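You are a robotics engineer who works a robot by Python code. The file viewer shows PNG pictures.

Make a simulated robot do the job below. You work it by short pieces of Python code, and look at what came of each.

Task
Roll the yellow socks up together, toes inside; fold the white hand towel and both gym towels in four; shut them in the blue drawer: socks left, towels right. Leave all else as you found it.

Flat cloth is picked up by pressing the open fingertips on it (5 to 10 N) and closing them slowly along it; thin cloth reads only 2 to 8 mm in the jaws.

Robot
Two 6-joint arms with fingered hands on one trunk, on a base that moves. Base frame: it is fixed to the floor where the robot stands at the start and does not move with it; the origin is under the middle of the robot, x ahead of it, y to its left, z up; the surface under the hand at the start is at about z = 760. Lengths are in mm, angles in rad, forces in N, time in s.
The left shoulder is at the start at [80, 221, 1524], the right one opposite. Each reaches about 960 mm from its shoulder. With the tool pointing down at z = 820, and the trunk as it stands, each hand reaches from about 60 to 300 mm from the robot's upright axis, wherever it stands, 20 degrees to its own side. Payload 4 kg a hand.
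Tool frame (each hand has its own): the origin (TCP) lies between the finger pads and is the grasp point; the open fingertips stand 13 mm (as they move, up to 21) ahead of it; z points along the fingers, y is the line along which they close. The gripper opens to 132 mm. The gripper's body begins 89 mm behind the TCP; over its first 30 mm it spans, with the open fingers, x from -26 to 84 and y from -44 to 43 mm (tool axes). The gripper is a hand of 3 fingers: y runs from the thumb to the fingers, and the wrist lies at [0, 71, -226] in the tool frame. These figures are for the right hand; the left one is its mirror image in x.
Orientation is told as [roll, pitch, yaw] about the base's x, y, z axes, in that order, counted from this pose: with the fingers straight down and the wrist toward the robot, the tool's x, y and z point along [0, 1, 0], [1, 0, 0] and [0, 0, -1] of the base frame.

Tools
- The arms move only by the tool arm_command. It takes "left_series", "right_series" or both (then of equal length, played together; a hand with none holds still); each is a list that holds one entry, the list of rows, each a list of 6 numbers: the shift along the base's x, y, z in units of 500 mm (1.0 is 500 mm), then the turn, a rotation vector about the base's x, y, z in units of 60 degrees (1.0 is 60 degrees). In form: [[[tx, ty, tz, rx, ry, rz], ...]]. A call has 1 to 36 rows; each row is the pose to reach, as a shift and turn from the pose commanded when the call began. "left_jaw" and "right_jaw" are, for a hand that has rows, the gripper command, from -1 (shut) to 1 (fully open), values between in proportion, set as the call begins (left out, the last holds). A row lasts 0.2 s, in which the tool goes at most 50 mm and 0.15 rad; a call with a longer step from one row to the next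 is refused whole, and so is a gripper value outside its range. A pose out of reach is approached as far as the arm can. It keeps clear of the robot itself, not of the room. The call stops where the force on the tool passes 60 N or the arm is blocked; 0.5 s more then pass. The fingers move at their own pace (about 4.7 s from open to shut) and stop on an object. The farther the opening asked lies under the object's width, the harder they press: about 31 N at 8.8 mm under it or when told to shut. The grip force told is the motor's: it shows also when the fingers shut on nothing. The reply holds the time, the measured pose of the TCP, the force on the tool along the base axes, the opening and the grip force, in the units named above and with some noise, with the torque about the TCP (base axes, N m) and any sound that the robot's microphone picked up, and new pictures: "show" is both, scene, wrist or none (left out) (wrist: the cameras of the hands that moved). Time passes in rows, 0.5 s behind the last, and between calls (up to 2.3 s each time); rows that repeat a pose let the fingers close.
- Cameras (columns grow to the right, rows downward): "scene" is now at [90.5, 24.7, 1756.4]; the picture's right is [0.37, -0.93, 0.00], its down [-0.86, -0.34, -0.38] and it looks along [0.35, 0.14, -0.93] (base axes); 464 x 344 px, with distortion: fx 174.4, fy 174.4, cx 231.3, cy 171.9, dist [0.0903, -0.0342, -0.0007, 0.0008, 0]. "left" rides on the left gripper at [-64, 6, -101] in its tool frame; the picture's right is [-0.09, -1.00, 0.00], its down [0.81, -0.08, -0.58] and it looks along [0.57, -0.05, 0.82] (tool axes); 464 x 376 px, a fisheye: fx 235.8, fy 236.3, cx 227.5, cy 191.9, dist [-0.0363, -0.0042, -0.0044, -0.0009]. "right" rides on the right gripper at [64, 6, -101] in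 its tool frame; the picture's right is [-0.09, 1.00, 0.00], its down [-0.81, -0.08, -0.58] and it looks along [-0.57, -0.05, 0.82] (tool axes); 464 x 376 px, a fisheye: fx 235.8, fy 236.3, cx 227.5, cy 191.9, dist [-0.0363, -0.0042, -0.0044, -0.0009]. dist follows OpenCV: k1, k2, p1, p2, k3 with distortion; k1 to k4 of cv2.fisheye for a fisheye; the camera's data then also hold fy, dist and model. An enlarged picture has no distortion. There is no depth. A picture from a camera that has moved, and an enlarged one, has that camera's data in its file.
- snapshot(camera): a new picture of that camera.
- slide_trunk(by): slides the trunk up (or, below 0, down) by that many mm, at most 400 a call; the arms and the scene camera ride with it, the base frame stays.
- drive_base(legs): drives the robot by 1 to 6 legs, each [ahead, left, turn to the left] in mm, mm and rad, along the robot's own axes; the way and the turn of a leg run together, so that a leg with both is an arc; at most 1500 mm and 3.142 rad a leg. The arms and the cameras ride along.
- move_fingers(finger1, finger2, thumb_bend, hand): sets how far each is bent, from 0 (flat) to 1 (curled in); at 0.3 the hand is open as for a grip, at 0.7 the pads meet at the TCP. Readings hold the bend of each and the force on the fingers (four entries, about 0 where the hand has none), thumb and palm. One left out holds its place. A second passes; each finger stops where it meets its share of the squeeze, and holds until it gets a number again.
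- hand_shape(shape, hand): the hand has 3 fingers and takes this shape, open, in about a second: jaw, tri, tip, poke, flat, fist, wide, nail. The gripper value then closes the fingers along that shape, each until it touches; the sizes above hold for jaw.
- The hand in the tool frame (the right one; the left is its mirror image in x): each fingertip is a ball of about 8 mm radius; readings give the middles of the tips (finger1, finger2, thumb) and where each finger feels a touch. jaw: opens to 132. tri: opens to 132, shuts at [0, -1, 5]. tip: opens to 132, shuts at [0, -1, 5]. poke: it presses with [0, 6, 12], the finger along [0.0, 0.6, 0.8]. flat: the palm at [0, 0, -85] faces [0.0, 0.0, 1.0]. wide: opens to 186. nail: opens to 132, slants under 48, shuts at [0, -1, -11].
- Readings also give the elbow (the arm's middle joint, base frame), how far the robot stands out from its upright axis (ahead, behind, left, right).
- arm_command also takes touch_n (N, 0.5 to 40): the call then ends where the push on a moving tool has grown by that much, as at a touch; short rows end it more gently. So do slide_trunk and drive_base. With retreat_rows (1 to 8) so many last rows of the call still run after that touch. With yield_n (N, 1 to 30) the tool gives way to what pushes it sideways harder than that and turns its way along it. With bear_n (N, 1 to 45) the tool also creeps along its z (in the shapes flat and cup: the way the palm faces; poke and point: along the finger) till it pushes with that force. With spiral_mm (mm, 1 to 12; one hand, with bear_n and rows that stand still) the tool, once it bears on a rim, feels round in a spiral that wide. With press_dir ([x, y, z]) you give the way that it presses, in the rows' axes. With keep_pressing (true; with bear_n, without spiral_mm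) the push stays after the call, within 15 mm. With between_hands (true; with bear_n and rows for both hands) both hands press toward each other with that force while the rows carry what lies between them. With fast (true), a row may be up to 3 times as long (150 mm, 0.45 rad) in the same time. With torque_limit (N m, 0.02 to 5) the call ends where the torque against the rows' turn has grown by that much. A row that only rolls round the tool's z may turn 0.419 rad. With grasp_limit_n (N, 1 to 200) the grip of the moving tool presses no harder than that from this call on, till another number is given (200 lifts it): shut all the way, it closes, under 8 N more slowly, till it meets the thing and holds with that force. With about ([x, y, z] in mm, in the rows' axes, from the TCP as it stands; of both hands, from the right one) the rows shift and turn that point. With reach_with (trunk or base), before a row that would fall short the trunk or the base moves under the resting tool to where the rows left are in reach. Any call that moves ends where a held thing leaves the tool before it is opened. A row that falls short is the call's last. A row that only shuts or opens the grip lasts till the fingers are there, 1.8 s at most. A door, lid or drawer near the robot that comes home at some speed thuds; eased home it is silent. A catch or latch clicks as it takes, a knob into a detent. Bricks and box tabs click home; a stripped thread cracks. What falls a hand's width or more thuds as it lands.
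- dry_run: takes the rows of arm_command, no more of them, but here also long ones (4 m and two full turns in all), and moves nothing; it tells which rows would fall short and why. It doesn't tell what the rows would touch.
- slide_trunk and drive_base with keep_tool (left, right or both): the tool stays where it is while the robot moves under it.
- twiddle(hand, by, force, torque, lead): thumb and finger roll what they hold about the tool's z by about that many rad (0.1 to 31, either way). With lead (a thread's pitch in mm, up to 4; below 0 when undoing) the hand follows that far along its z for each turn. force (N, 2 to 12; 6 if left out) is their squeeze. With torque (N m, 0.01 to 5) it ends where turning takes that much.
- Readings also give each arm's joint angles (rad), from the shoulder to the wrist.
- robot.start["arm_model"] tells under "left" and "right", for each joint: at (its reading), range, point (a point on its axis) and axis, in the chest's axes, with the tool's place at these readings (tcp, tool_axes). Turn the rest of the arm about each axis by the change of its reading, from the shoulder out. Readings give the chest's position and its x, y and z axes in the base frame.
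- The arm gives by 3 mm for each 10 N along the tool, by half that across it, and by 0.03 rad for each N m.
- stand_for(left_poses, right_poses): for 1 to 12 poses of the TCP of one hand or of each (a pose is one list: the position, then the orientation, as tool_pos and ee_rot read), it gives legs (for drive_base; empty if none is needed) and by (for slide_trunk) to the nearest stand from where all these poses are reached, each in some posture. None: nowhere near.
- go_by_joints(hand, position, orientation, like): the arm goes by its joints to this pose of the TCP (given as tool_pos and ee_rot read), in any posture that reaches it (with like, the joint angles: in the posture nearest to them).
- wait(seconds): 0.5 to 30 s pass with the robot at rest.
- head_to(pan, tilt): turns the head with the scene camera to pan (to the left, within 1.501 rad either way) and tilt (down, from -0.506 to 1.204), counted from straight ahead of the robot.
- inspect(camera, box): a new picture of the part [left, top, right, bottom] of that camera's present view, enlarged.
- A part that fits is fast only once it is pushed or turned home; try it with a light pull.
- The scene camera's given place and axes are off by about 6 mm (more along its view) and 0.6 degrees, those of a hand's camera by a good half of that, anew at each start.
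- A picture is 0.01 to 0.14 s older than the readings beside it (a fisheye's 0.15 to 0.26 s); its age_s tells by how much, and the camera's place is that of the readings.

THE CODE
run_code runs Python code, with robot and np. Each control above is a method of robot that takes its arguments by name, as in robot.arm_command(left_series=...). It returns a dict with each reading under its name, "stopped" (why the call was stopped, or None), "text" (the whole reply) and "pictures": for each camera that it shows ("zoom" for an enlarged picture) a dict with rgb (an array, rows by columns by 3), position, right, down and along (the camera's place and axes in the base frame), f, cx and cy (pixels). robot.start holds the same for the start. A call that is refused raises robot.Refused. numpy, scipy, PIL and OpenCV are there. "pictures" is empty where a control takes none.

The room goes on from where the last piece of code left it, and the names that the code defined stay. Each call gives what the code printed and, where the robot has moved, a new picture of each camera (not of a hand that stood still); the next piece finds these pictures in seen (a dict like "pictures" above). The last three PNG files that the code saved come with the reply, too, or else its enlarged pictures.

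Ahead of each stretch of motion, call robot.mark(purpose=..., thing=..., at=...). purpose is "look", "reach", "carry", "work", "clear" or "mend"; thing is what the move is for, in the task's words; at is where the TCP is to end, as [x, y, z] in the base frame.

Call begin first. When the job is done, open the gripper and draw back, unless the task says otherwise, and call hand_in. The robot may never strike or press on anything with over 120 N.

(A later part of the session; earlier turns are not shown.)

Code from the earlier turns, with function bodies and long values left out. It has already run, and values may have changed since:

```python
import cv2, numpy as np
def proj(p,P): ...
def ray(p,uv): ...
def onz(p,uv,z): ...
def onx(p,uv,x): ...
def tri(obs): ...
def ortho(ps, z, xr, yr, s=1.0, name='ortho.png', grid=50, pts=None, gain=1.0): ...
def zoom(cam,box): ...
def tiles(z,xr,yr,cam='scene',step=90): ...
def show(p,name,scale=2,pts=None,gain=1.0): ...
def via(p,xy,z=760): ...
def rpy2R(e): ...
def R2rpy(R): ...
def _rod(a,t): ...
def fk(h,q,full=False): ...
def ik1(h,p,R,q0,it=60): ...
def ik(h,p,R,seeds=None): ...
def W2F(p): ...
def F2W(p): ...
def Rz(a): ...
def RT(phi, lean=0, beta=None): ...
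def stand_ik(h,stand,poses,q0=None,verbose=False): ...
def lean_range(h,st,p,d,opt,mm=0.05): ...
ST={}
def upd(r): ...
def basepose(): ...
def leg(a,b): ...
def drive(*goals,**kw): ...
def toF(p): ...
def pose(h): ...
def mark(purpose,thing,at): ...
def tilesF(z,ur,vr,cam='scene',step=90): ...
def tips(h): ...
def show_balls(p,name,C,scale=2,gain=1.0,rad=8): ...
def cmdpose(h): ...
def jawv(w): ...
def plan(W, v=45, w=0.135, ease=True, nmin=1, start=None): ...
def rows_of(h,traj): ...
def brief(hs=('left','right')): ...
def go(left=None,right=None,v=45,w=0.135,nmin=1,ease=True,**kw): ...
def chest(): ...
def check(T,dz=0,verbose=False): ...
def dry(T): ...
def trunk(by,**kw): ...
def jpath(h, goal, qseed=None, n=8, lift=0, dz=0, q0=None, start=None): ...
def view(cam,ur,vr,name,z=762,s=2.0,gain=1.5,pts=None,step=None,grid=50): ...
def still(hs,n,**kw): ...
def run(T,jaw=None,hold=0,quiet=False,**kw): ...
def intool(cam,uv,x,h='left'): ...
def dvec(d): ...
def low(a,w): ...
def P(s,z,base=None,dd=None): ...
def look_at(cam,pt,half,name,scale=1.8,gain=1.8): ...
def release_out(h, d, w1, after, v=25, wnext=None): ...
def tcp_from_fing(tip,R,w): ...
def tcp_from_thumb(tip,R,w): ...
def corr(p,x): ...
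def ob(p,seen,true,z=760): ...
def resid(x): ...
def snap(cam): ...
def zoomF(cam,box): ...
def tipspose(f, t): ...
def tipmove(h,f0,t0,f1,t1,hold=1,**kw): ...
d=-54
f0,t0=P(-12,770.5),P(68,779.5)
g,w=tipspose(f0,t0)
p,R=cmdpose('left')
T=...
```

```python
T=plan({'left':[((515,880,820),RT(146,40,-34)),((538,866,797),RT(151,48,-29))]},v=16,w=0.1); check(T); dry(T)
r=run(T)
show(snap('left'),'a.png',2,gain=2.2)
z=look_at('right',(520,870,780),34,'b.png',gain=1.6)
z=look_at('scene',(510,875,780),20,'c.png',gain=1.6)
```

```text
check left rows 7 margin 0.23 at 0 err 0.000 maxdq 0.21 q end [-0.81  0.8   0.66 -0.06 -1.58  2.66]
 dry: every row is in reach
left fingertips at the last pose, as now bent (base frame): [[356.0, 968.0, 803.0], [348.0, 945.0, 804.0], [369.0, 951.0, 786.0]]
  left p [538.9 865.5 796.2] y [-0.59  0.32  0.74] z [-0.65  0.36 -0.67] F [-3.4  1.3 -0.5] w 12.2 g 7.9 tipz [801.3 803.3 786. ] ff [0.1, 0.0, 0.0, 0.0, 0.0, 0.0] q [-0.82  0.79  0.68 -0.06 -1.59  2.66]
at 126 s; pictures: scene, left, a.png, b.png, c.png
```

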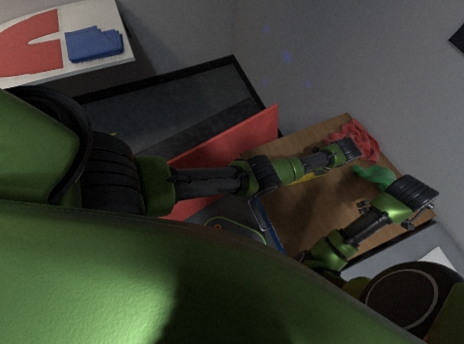

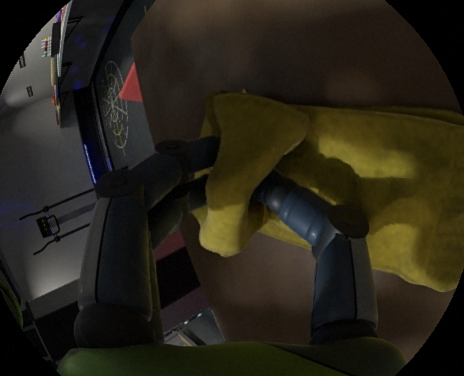

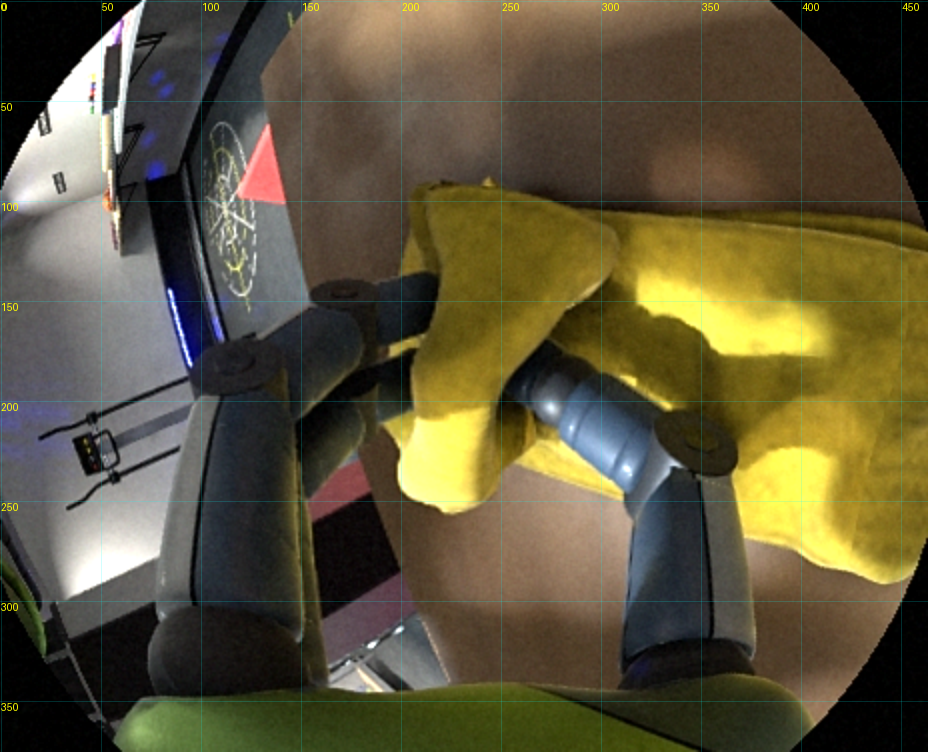

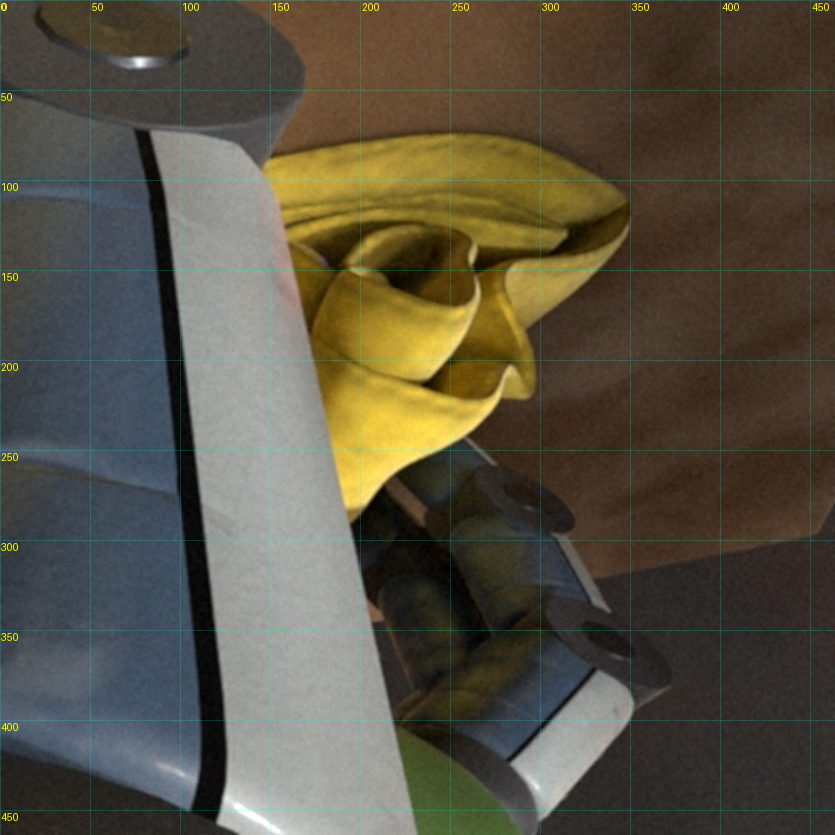

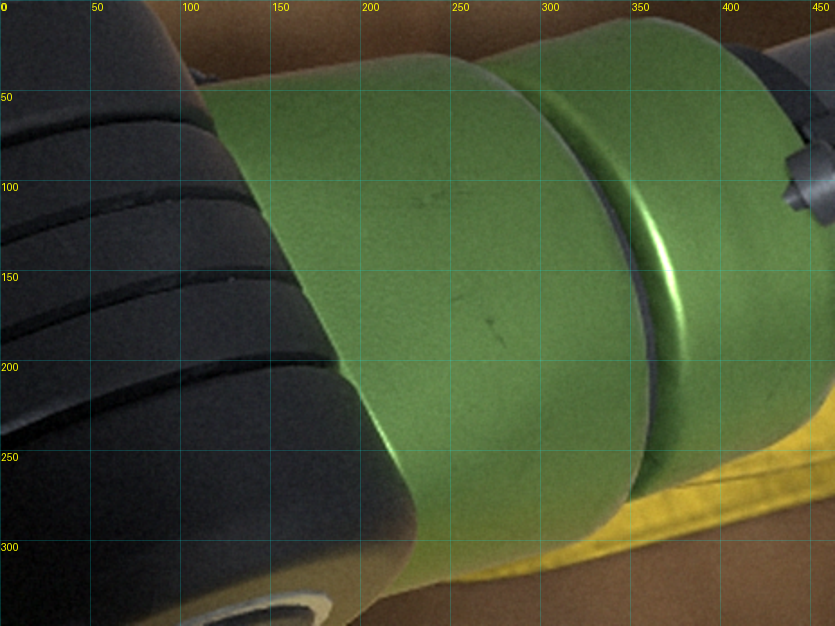

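```python
p,R=cmdpose('left'); ax=dvec(-29-90); fw=dvec(-29)
mark('clear','yellow socks',p+ax*62+[0,0,20])
w0=10; w1=46; n=6
traj=[(p+R[:,1]*(w1-w0)/2*(i+1)/n,R) for i in range(n)]
p2=traj[-1][0]
T2=plan({'left':[(p2+ax*35+fw*6,R),(p2+ax*68+fw*12+[0,0,3],R)]},v=16,start={'left':(p2,R)})
T={'left':traj+T2['left']}; check(T); dry(T)
r=run(T,jaw={'left':w1})
show(snap('left'),'a.png',2,gain=2.2)
z=look_at('scene',(525,870,775),22,'b.png',gain=1.6)
```

```text
check left rows 12 margin 0.25 at 11 err 0.000 maxdq 0.03 q end [-0.91  0.65  0.98 -0.05 -1.76  2.75]
 dry: every row is in reach
left fingertips at the last pose, as now bent (base frame): [[335.0, 903.0, 819.0], [327.0, 880.0, 820.0], [347.0, 886.0, 803.0]]
  left p [505.3 806.  812.9] y [-0.59  0.33  0.74] z [-0.65  0.36 -0.67] F [-2.9  1.8 -0.8] w 45.6 g 0.0 tipz [831.5 832.2 786.5] ff [0.0, 0.0, 0.1, 0.0, 0.1, 0.1] q [-0.92  0.65  0.98 -0.05 -1.76  2.75]
at 129 s; pictures: scene, left, a.png, b.png
```

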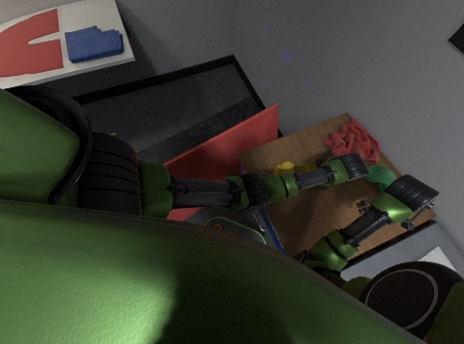

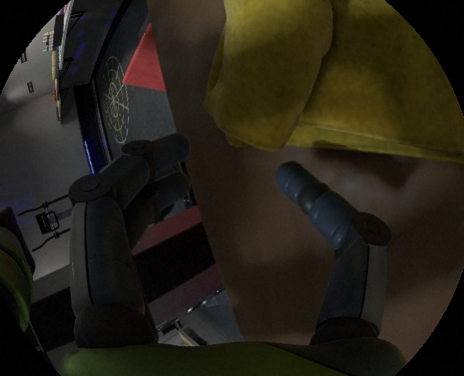

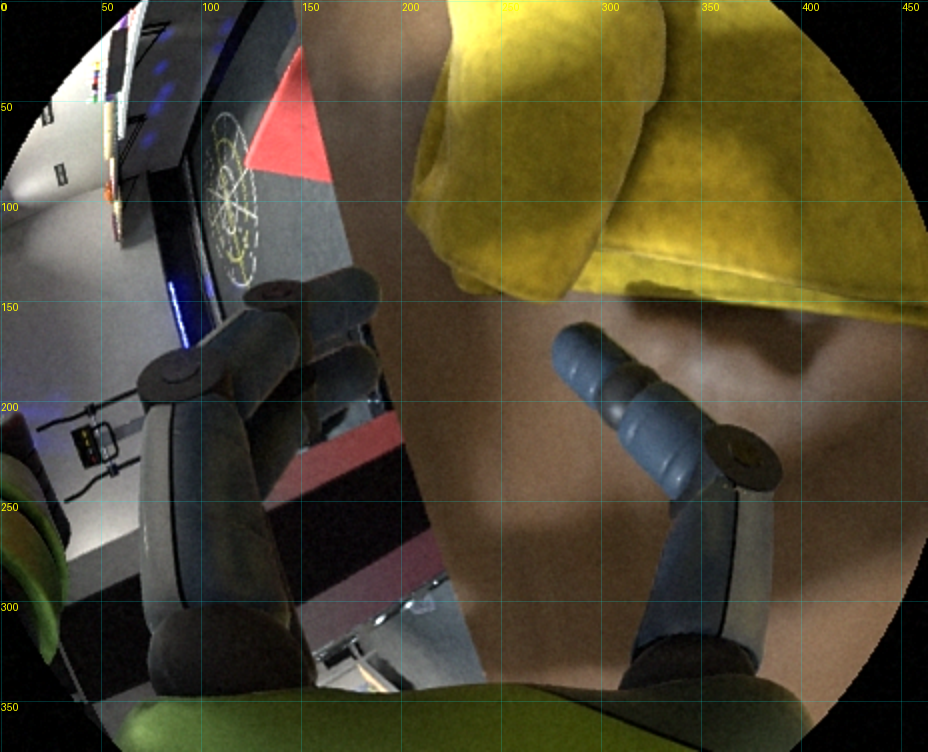

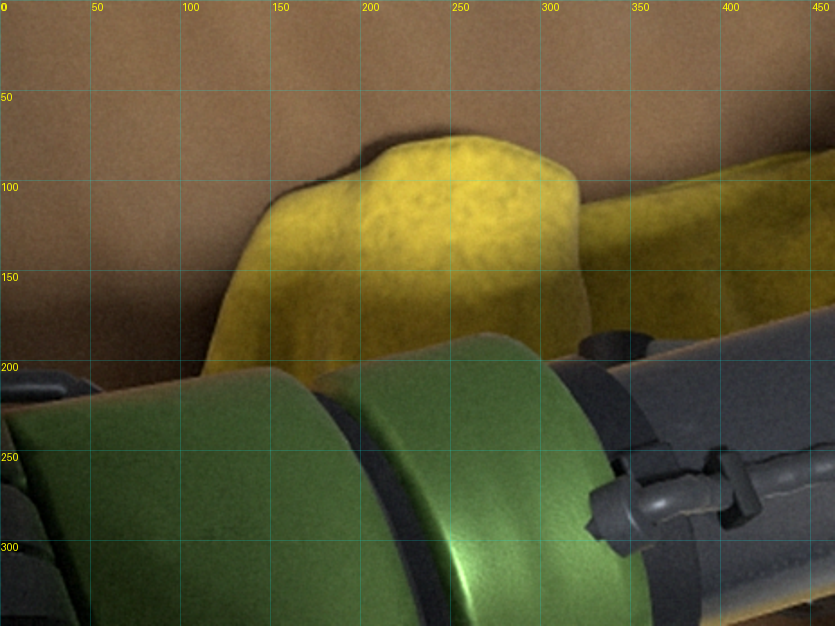

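```python
W={'left':[((495,815,850),RT(150,35,-29)),((480,950,870),RT(155,5,-29)),((460,1120,860),RT(168)),((460,1120,860),RT(168))],
   'right':[((700,600,870),None),((690,620,870),None),((620,740,865),RT(162)),((525,865,850),RT(164))]}
W['left']=W['left'][:3]; W['right']=[W['right'][0],W['right'][1],((640,700,865),RT(162))]
T=plan(W,v=40); check(T); dry(T)
mark('clear','yellow socks',(460,1120,860))
r=run(T,jaw={'right':80})
Sz=view('scene',(420,720),(760,960),'a.png',s=3,gain=1.5,z=775,step=35)
z=look_at('right',(520,865,778),40,'b.png',gain=1.6)
z=look_at('left',(520,875,778),30,'c.png',gain=1.8)
```

```text
check left rows 12 margin 0.18 at 1 err 0.000 maxdq 0.23 q end [-0.1   0.36  1.65  0.53 -1.54  2.35]
 check right rows 12 margin 0.29 at 11 err 0.000 maxdq 0.08 q end [ 0.08 -0.05  2.21 -0.59 -1.72 -2.34]
 dry: every row is in reach
left fingertips at the last pose, as now bent (base frame): [[207.0, 1200.0, 854.0], [207.0, 1176.0, 855.0], [270.0, 1186.0, 856.0]]
right fingertips at the last pose, as now bent (base frame): [[459.0, 801.0, 859.0], [462.0, 825.0, 859.0], [532.0, 805.0, 860.0]]
  left p [ 459.9 1120.3  860.4] y [-0.98  0.21  0.  ] z [-0.  0. -1.] F [ 0.  -0.3 -0.1] w 45.6 g 0.0 tipz [854.4 855.2 855.9] ff [0.1, 0.0, 0.0, 0.0, 0.0, 0.1] q [-0.1   0.35  1.67  0.53 -1.54  2.36]
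  right p [641.1 699.9 864.1] y [-0.95  0.31  0.  ] z [-0. -0. -1.] F [-0.1 -0.1  0.4] w 79.2 g 0.0 tipz [858.5 859.9 859.7] ff [0.1, 0.0, 0.0, 0.0, 0.0, 0.0] q [ 0.09 -0.06  2.21 -0.58 -1.71 -2.34]
at 132 s; pictures: scene, right, left, a.png, b.png, c.png
```

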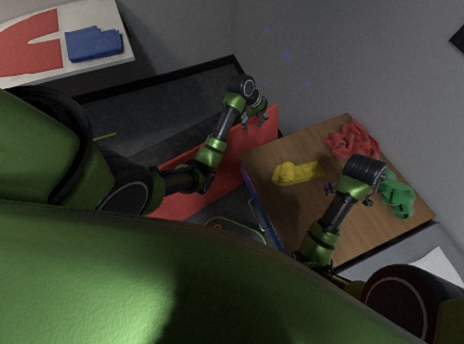

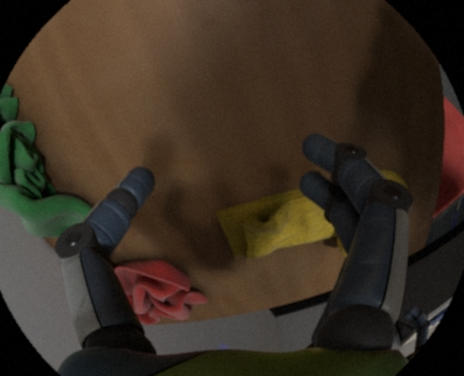

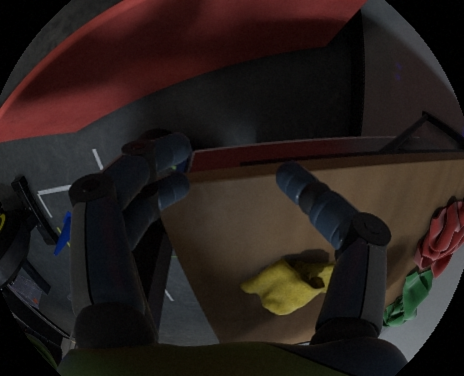

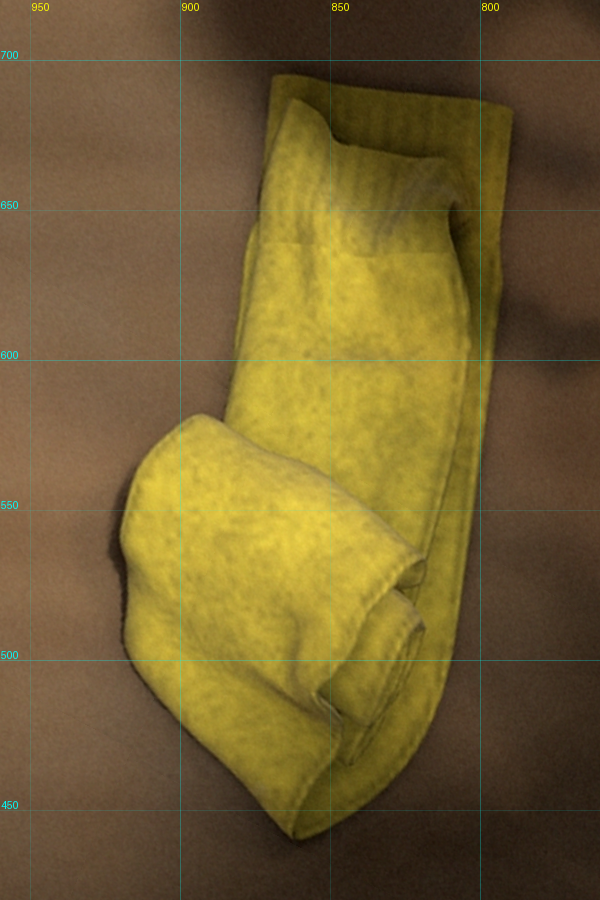

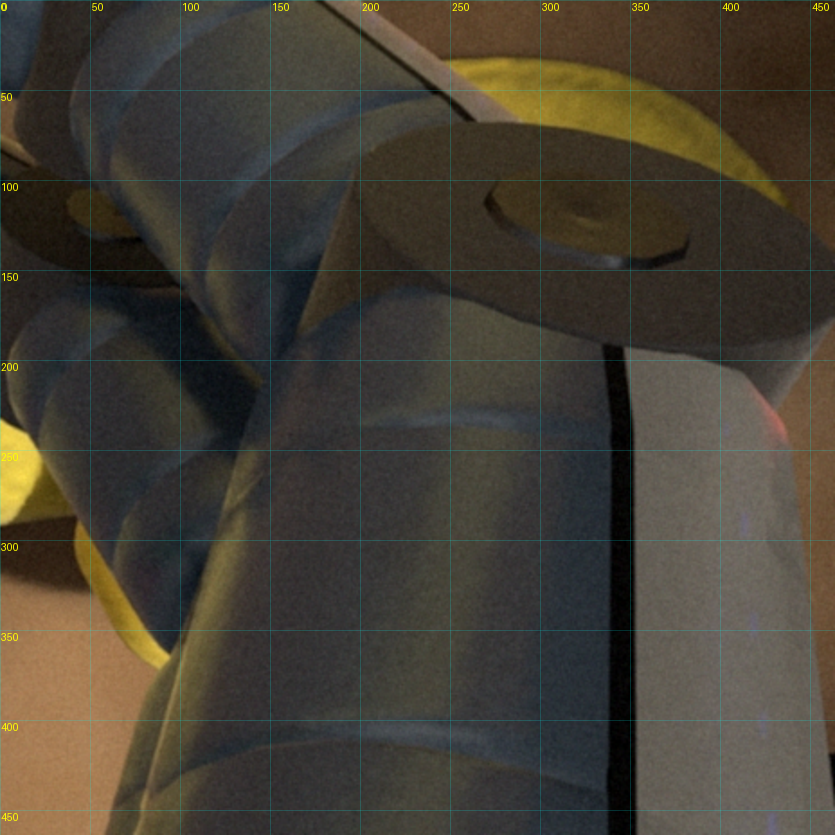

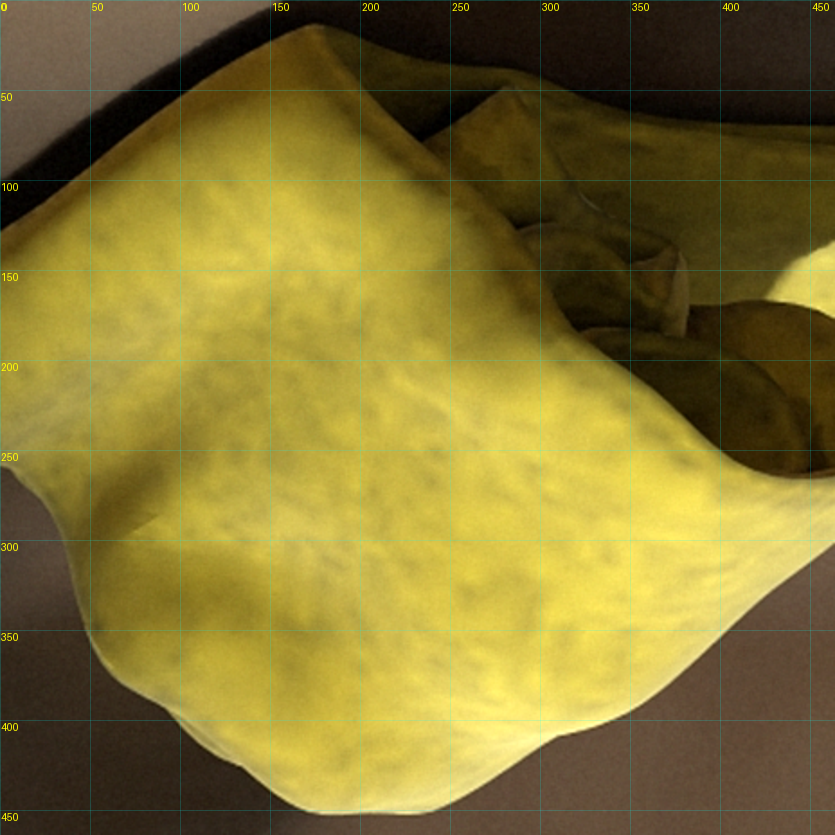

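```python
f0,t0=np.array([494,879,780.]),np.array([562,845,787.])
g,w=tipspose(f0,t0); print(g[0],w)
end=((517,853,804),RT(166,64,-14))
T=plan({'right':[((560,820,865),RT(157)),(g[0]+[0,0,42],g[1]),g,((522,858,800),RT(160,25,-20)),end]},v=30); check(T); dry(T)
mark('reach','yellow socks',g[0])
r=go(right=[((570,810,865),RT(157)),(g[0]+[0,0,48],g[1])],v=35,jaw={'right':w})
show(snap('right'),'a.png',2,gain=1.6)
_=view('right',(420,640),(770,960),'b.png',s=3.5,gain=1.5,z=780,step=150,pts=[f0,t0])
```

```text
[527.63 862.18 787.98] 60.347887986505555
 check right rows 19 margin 0.02 at 6 err 0.000 maxdq 0.14 q end [ 0.09  0.23  1.48  0.36 -1.95 -2.1 ]
 dry: every row is in reach
right fingertips at the last pose, as now bent (base frame): [[319.0, 925.0, 844.0], [321.0, 949.0, 844.0], [363.0, 935.0, 757.0]]
  right p [528.1 862.8 835.5] y [-0.89  0.44 -0.09] z [ 0.08 -0.04 -1.  ] F [0.  0.1 0.8] w 59.7 g 0.1 tipz [826.3 827.1 835.7] ff [0.0, 0.1, 0.0, 0.1, 0.0, 0.1] q [-0.48  0.12  1.89 -0.88 -1.99 -1.79]
at 134 s; pictures: scene, right, a.png, b.png
```

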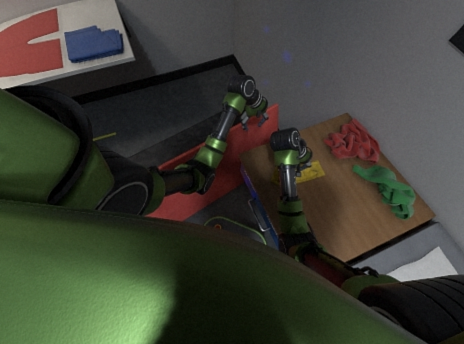

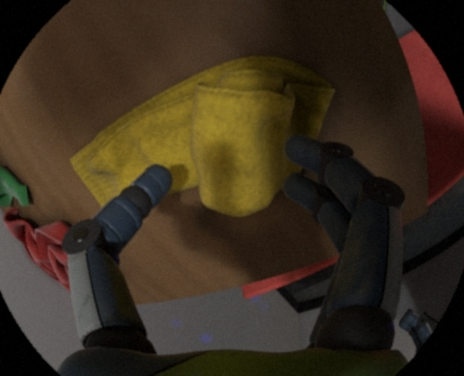

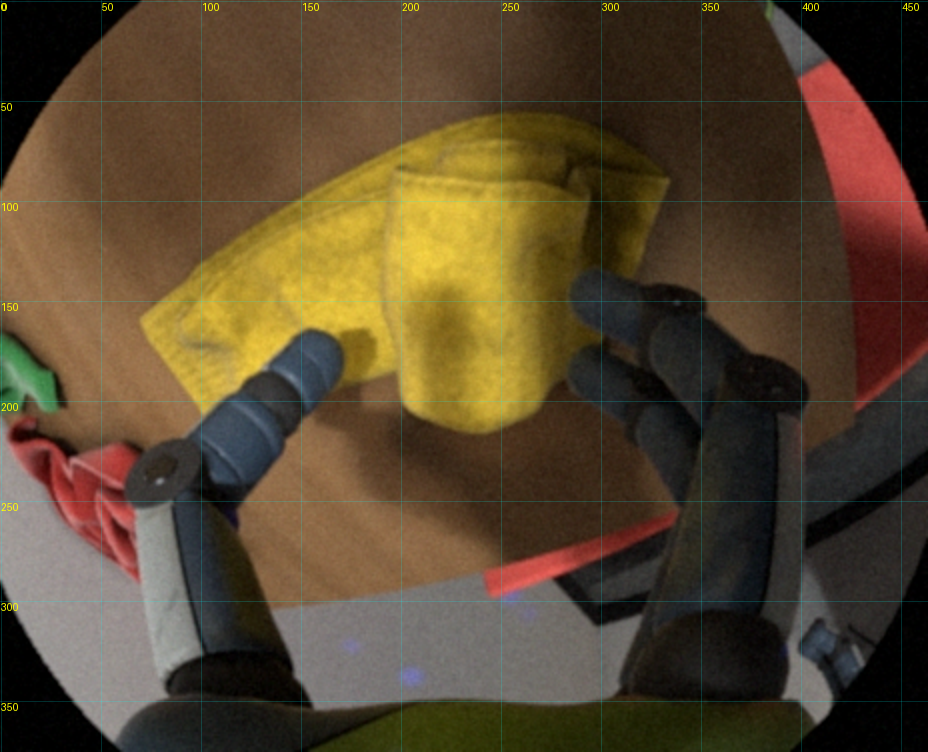

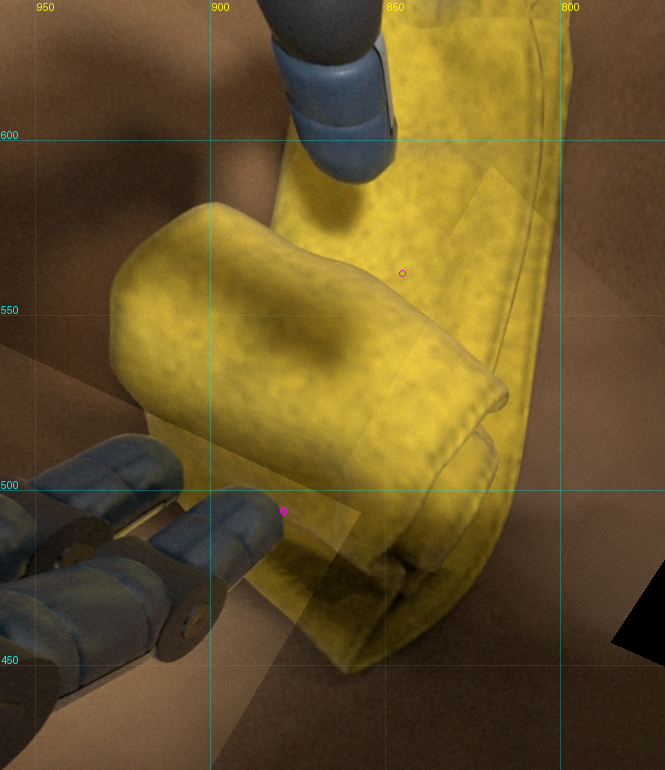

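```python
f0,t0=np.array([484,882,779.]),np.array([561,842,786.])
g,w=tipspose(f0,t0); print(g[0],w)
r=go(right=[(g[0]+[0,0,30],g[1]),g],v=12,jaw={'right':w})
mark('work','yellow socks',(517,853,804))
r=tipmove('right',f0,t0,np.array([509,869,780.]),np.array([540,853,786.]),grasp_limit_n=6)
print(ST['right_fingertips'])
show(snap('right'),'a.png',2,gain=1.6)
z=look_at('left',(520,875,778),45,'c.png',gain=1.8)
```

```text
[522.18 862.17 786.99] 71.05170877128145
  right p [522.8 862.  786. ] y [-0.89  0.46 -0.08] z [ 0.07 -0.04 -1.  ] F [0.1 0.3 0.7] w 70.7 g 0.1 tipz [777.5 778.1 784.9] ff [0.0, 0.0, 0.1, 0.1, 0.0, 0.0] q [-0.49  0.08  1.79 -0.82 -1.92 -1.66]
  right p [524.2 861.1 786.8] y [-0.88  0.45 -0.17] z [ 0.15 -0.08 -0.99] F [-0.3  1.4  0.9] w 17.9 g 1.4 tipz [779.1 780.  786.9] ff [0.0, 0.0, 0.0, 0.0, 0.1, 0.0] q [-0.53  0.09  1.76 -0.91 -1.92 -1.65]
[[12.3, 16.7, 5.0], [-12.0, 15.9, 4.2], [0.2, -16.1, 2.6]]
at 140 s; pictures: scene, right, a.png, c.png
```

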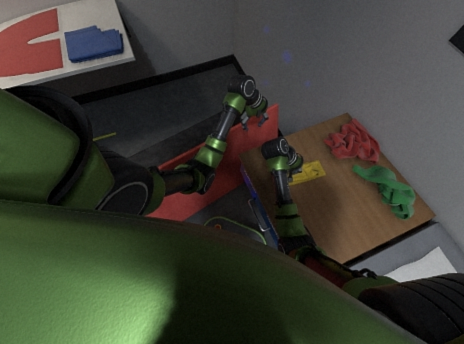

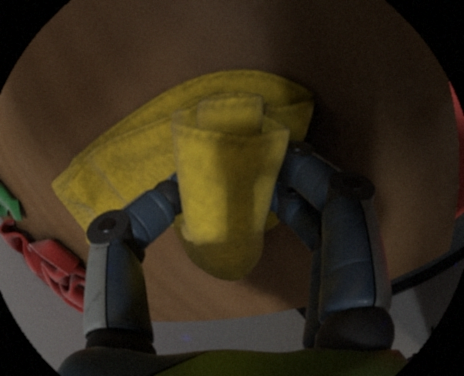

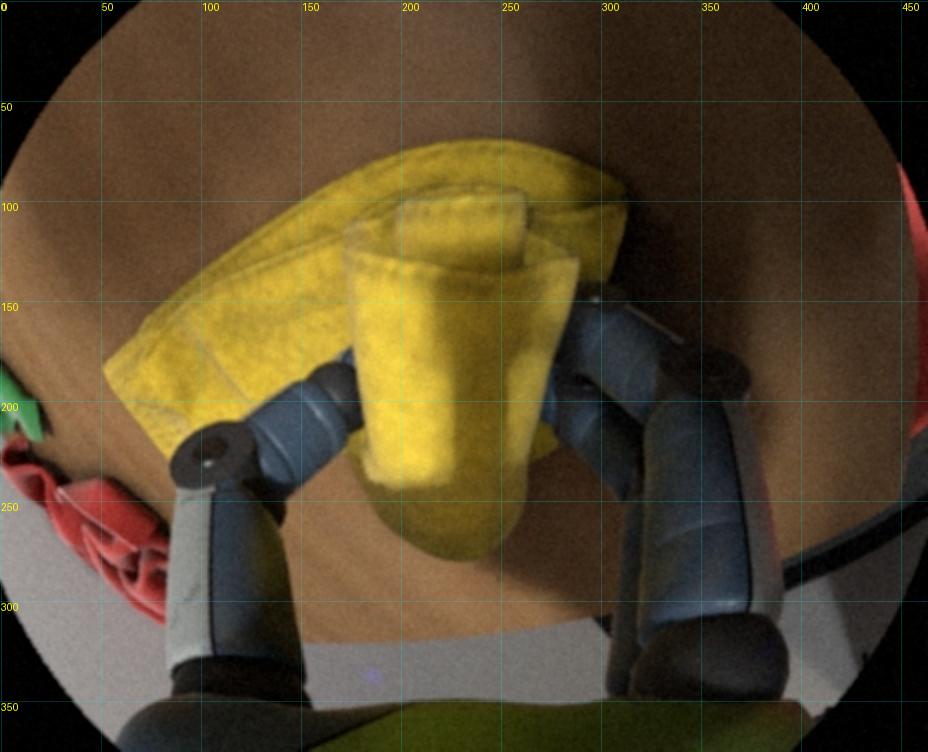

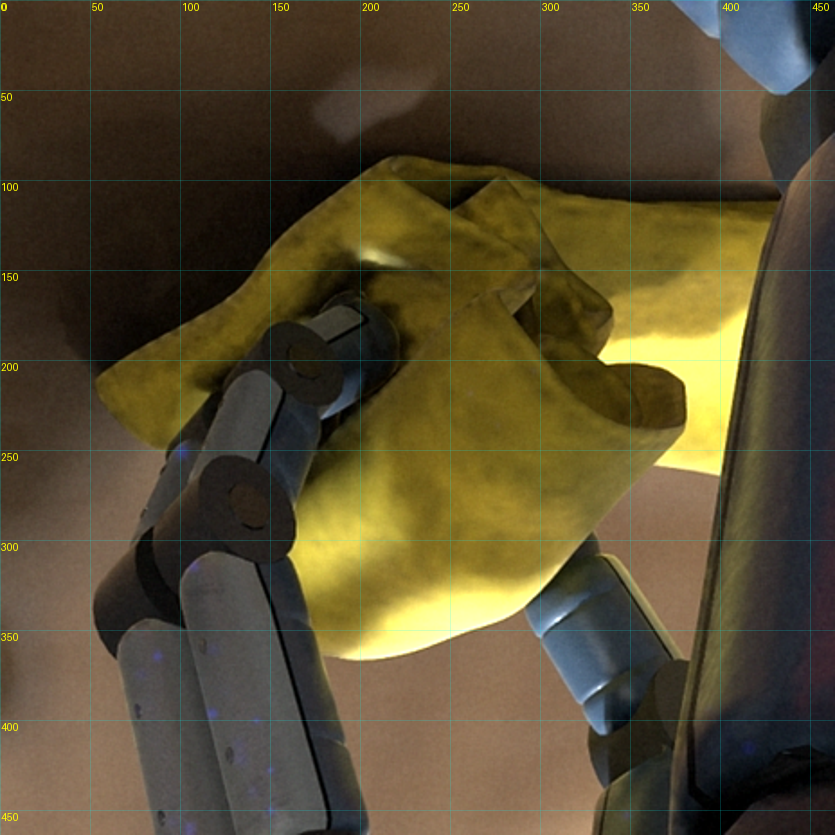

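```python
T=plan({'right':[((521,857,797),RT(158,15,-22)),((517,850,804),RT(165,45,-15)),((516,847,804),RT(170,66,-10))]},v=16,w=0.11); check(T); dry(T)
r=run(T,jaw={'right':13})
show(snap('right'),'a.png',2,gain=1.6)
z=look_at('left',(520,865,785),45,'c.png',gain=1.8)
z=look_at('scene',(520,865,785),22,'b.png',gain=1.6)
```

```text
check right rows 14 margin 0.04 at 13 err 0.000 maxdq 0.11 q end [ 0.09  0.26  1.43  0.37 -1.97 -2.17]
 dry: every row is in reach
right fingertips at the last pose, as now bent (base frame): [[335.0, 917.0, 816.0], [334.0, 941.0, 816.0], [349.0, 930.0, 786.0]]
  right p [517.4 846.7 803. ] y [-0.4   0.07  0.91] z [-0.9   0.16 -0.4 ] F [ 1.7 -1.  -0.2] w 10.2 g 0.3 tipz [813.8 812.8 789.3] ff [0.1, 0.0, 0.0, 0.0, 0.1, 0.0] q [ 0.1   0.25  1.45  0.37 -1.97 -2.17]
at 143 s; pictures: scene, right, a.png, c.png, b.png
```

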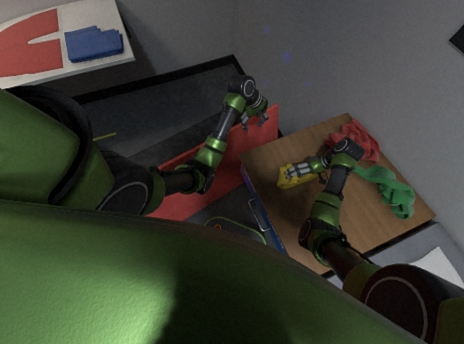

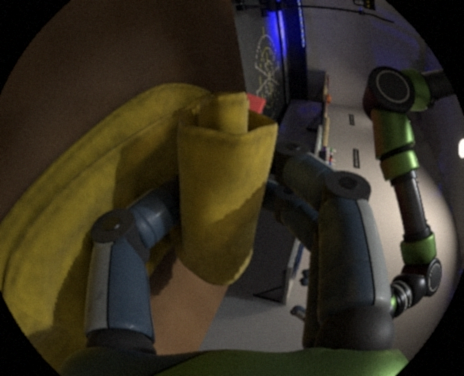

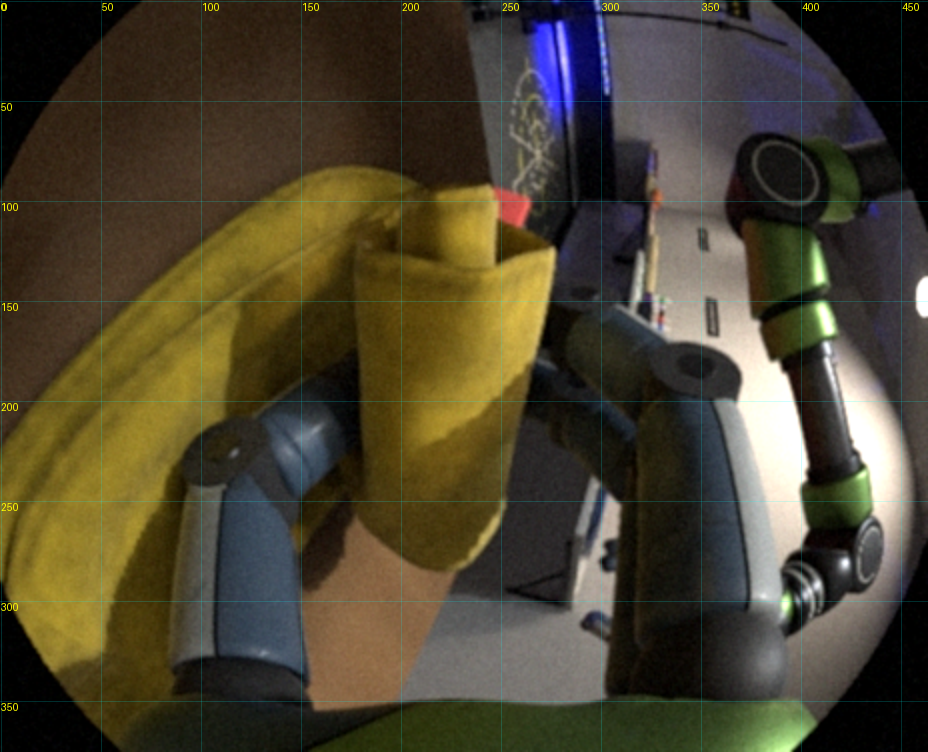

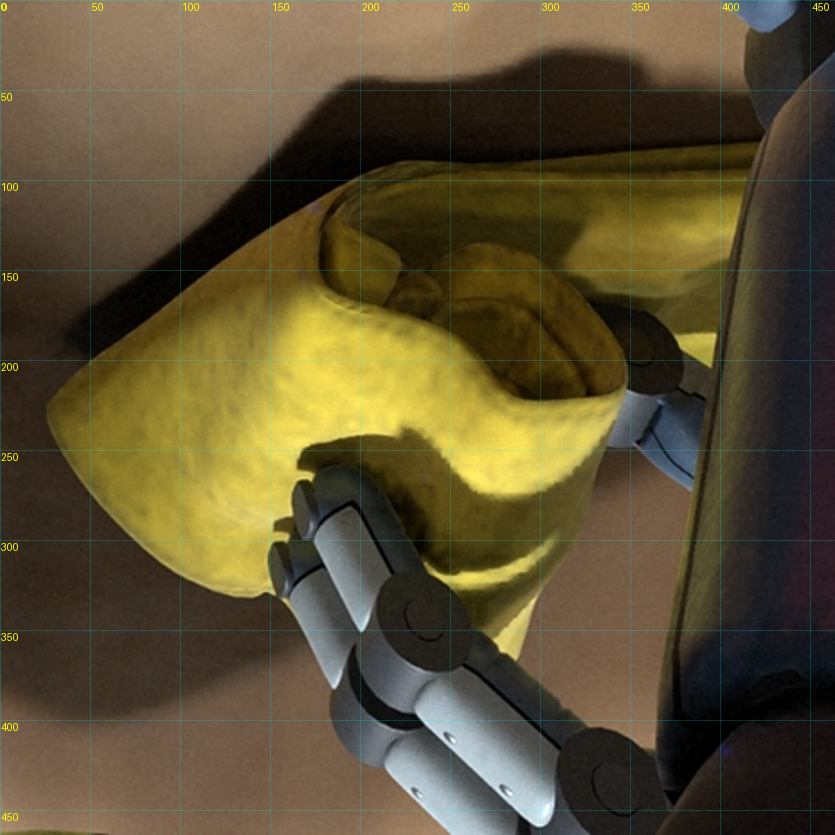

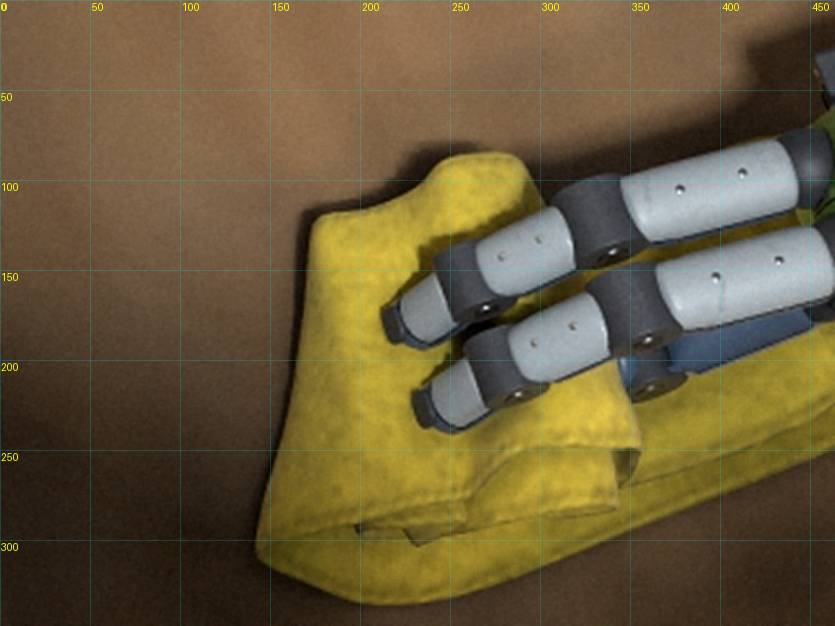

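```python
def side_exit(h,p,R,d,w0,w1,side=-90,dist=66,fwd=8,after=()):
    ax=dvec(d+side); fw=dvec(d); n=int(np.ceil((w1-w0)/28/0.2))
    traj=[(p+R[:,1]*(w1-w0)/2*(i+1)/n,R) for i in range(n)]; p2=traj[-1][0]
    T2=plan({h:[(p2+ax*dist*.5+fw*fwd*.5,R),(p2+ax*dist+fw*fwd+[0,0,3],R)]+list(after)},v=18,start={h:(p2,R)})
    return {h:traj+T2[h]}
for a in (66,62,58,54):
    R=RT(172,a,-8); p=np.array([500,847,800.])
    check({'right':plan({'right':[(p,R)]},v=10)['right']+side_exit('right',p,R,-8,10,44)['right']})
```

```text
check right rows 14 margin 0.00 at 8 err 0.104 maxdq 0.04 q end [ 0.17  0.11  1.67  0.36 -2.01 -2.25]
 check right rows 14 margin 0.00 at 9 err 0.086 maxdq 0.04 q end [ 0.15  0.09  1.73  0.31 -2.01 -2.24]
 check right rows 14 margin 0.00 at 10 err 0.065 maxdq 0.06 q end [ 0.12  0.07  1.78  0.25 -2.01 -2.23]
 check right rows 14 margin 0.00 at 11 err 0.043 maxdq 0.09 q end [ 0.1   0.05  1.84  0.2  -2.01 -2.23]
at 143 s; pictures: none, as the robot has not moved
```

```python
for dz in (40,70,100,130):
    R=RT(172,64,-8); p=np.array([500,847,802.])
    print(dz); check({'right':plan({'right':[(p,R)]},v=10)['right']+side_exit('right',p,R,-8,10,44)['right']},dz=dz)
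    st=(111.6,608.8,45.4,1310+dz)
    print([lean_range('right',st,(u,850,795),-6,'B',0.03) for u in (500,530,560,590)])
```

```text
40
 check right rows 14 margin 0.03 at 13 err 0.000 maxdq 0.11 q end [ 0.16  0.09  1.6   0.31 -1.98 -2.28]
[(-45, 90), (-45, 85), (-45, 80), (-45, 75)]
70
 check right rows 14 margin 0.11 at 13 err 0.000 maxdq 0.21 q end [ 0.16  0.1   1.51  0.3  -1.89 -2.31]
[(-45, 85), (-45, 80), (-45, 75), (-45, 70)]
100
 check right rows 14 margin 0.20 at 13 err 0.000 maxdq 0.33 q end [ 0.16  0.11  1.41  0.3  -1.81 -2.34]
[(-45, 80), (-45, 75), (-45, 70), (-45, 65)]
130
 check right rows 14 margin 0.29 at 13 err 0.000 maxdq 0.48 q end [ 0.16  0.12  1.29  0.29 -1.72 -2.37]
[(-45, 75), (-45, 70), (-45, 65), (-45, 60)]
at 143 s; pictures: none, as the robot has not moved
```

```python
r=trunk(70,keep_tool='right')
R=RT(172,66,-8); p=np.array([500,847,803.])
r=go(right=[(p,R)],v=10)
mark('clear','yellow socks',p+dvec(-98)*66+[0,0,20])
T=side_exit('right',p,R,-8,10,44); check(T)
r=run(T,jaw={'right':44})
show(snap('right'),'a.png',2,gain=1.6)
z=look_at('left',(510,855,780),40,'c.png',gain=1.8)
Sz=view('scene',(420,720),(760,960),'b.png',s=3,gain=1.5,z=780,step=35)
```

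```text
trunk None [-3.7, 623.4, 1380.4]
  right p [500.3 847.3 803.7] y [-0.4   0.06  0.91] z [-0.91  0.12 -0.41] F [ 2.6 -0.8 -0.3] w 10.2 g 0.4 tipz [814.5 813.5 790. ] ff [0.0, 0.0, 0.0, 0.0, 0.0, 0.1] q [ 0.07  0.24  1.25  0.35 -1.78 -2.25]
 check right rows 12 margin 0.10 at 11 err 0.000 maxdq 0.04 q end [ 0.17  0.11  1.48  0.33 -1.9  -2.32]
  right p [492.3 782.2 822.8] y [-0.4   0.06  0.91] z [-0.9   0.13 -0.41] F [ 1.9 -1.  -0.2] w 42.5 g 0.0 tipz [848.8 847.9 792.2] ff [0.0, 0.0, 0.1, 0.1, 0.0, 0.1] q [ 0.17  0.1   1.49  0.33 -1.91 -2.32]
at 149 s; pictures: scene, right, left, a.png, c.png, b.png
```

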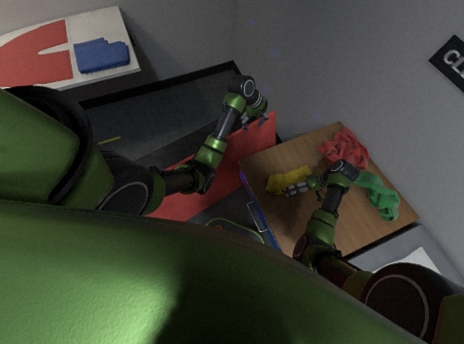

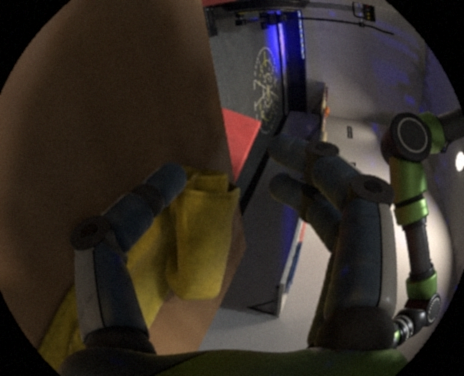

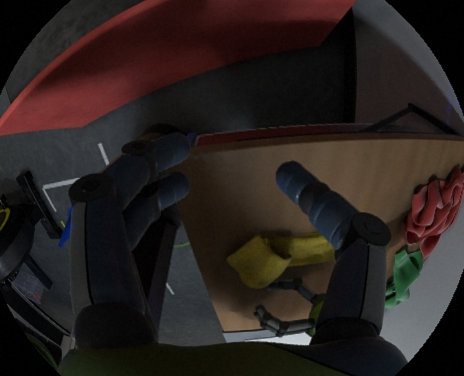

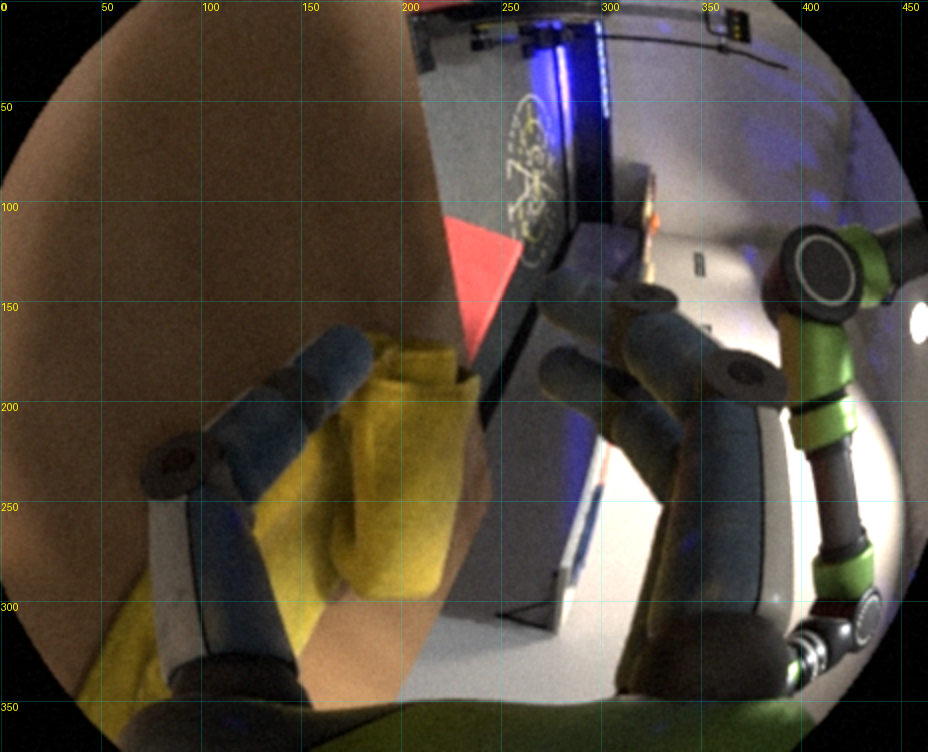

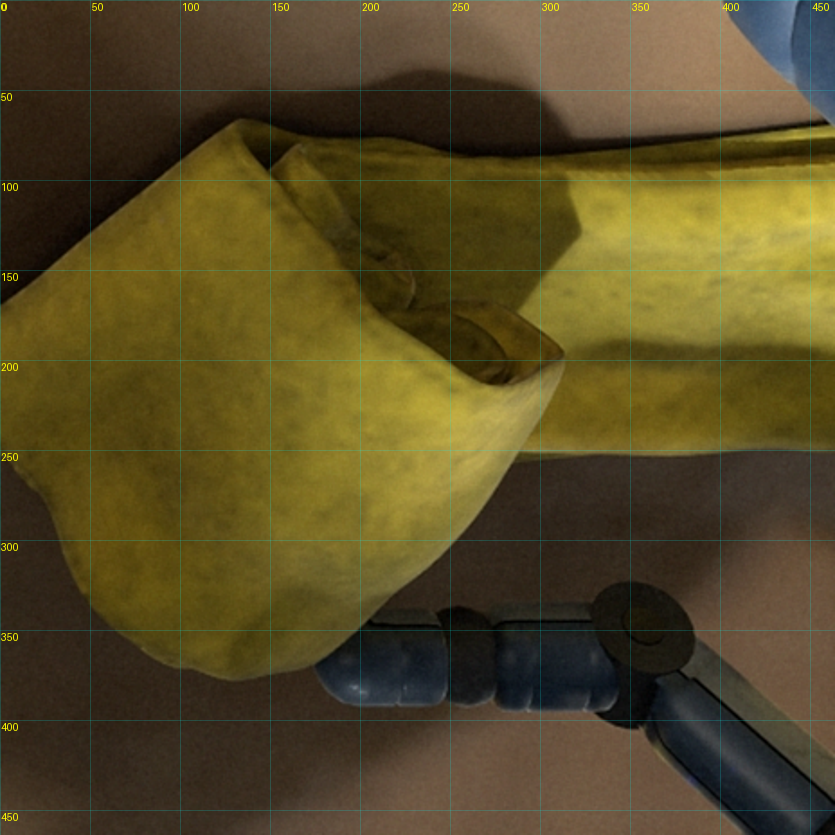

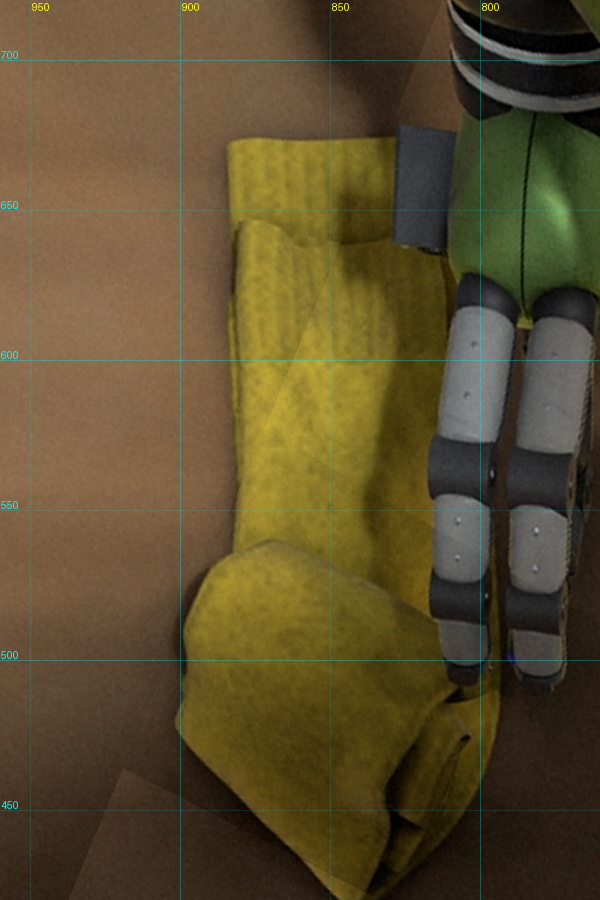

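```python
f0,t0=np.array([440,881,770.5]),np.array([529,828,780.])
g,w=tipspose(f0,t0); print(g[0],w,g[1][:,1])
g1,w1=tipspose(np.array([464,866,770.5]),np.array([492,850,779.]))
end=((582,843,800),RT(175,58,-5))
W=[((495,790,850),RT(165,45,-12)),(g[0]+[0,0,60],g[1]),g,g1,((495,855,810),RT(158,5,-22)),((530,848,838),RT(168,30,-12)),end]
T=plan({'right':W},v=30); check(T); dry(T)
```

```text
[484.15 854.71 779.73] 88.02043068551485 [-0.86  0.51 -0.09]
 check right rows 24 margin 0.03 at 9 err 0.000 maxdq 0.23 q end [ 0.13  0.4   1.07  0.21 -1.7  -2.39]
 dry: every row is in reach
right fingertips at the last pose, as now bent (base frame): [[392.0, 924.0, 824.0], [389.0, 948.0, 824.0], [423.0, 940.0, 772.0]]
at 149 s; pictures: scene
```

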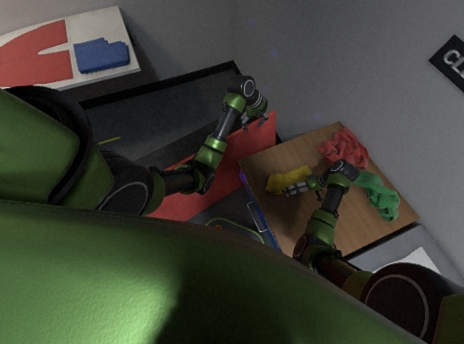

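```python
mark('reach','yellow socks',g[0])
r=go(right=[((495,790,850),RT(165,45,-12)),(g[0]+[0,0,52],g[1])],v=30,jaw={'right':w})
show(snap('right'),'a.png',2,gain=1.6)
_=view('right',(400,620),(760,950),'b.png',s=3.5,gain=1.5,z=776,step=150,pts=[f0,t0])
z=look_at('left',(490,855,780),40,'c.png',gain=1.8)
```

```text
right p [484.1 855.2 832.5] y [-0.86  0.51 -0.09] z [ 0.07 -0.05 -1.  ] F [-0.4  0.1  0.7] w 87.7 g 0.1 tipz [822.9 822.6 833.1] ff [0.1, 0.0, 0.1, 0.1, 0.0, 0.0] q [-0.58  0.05  1.76 -0.82 -1.98 -1.52]
at 152 s; pictures: scene, right, a.png, b.png, c.png
```

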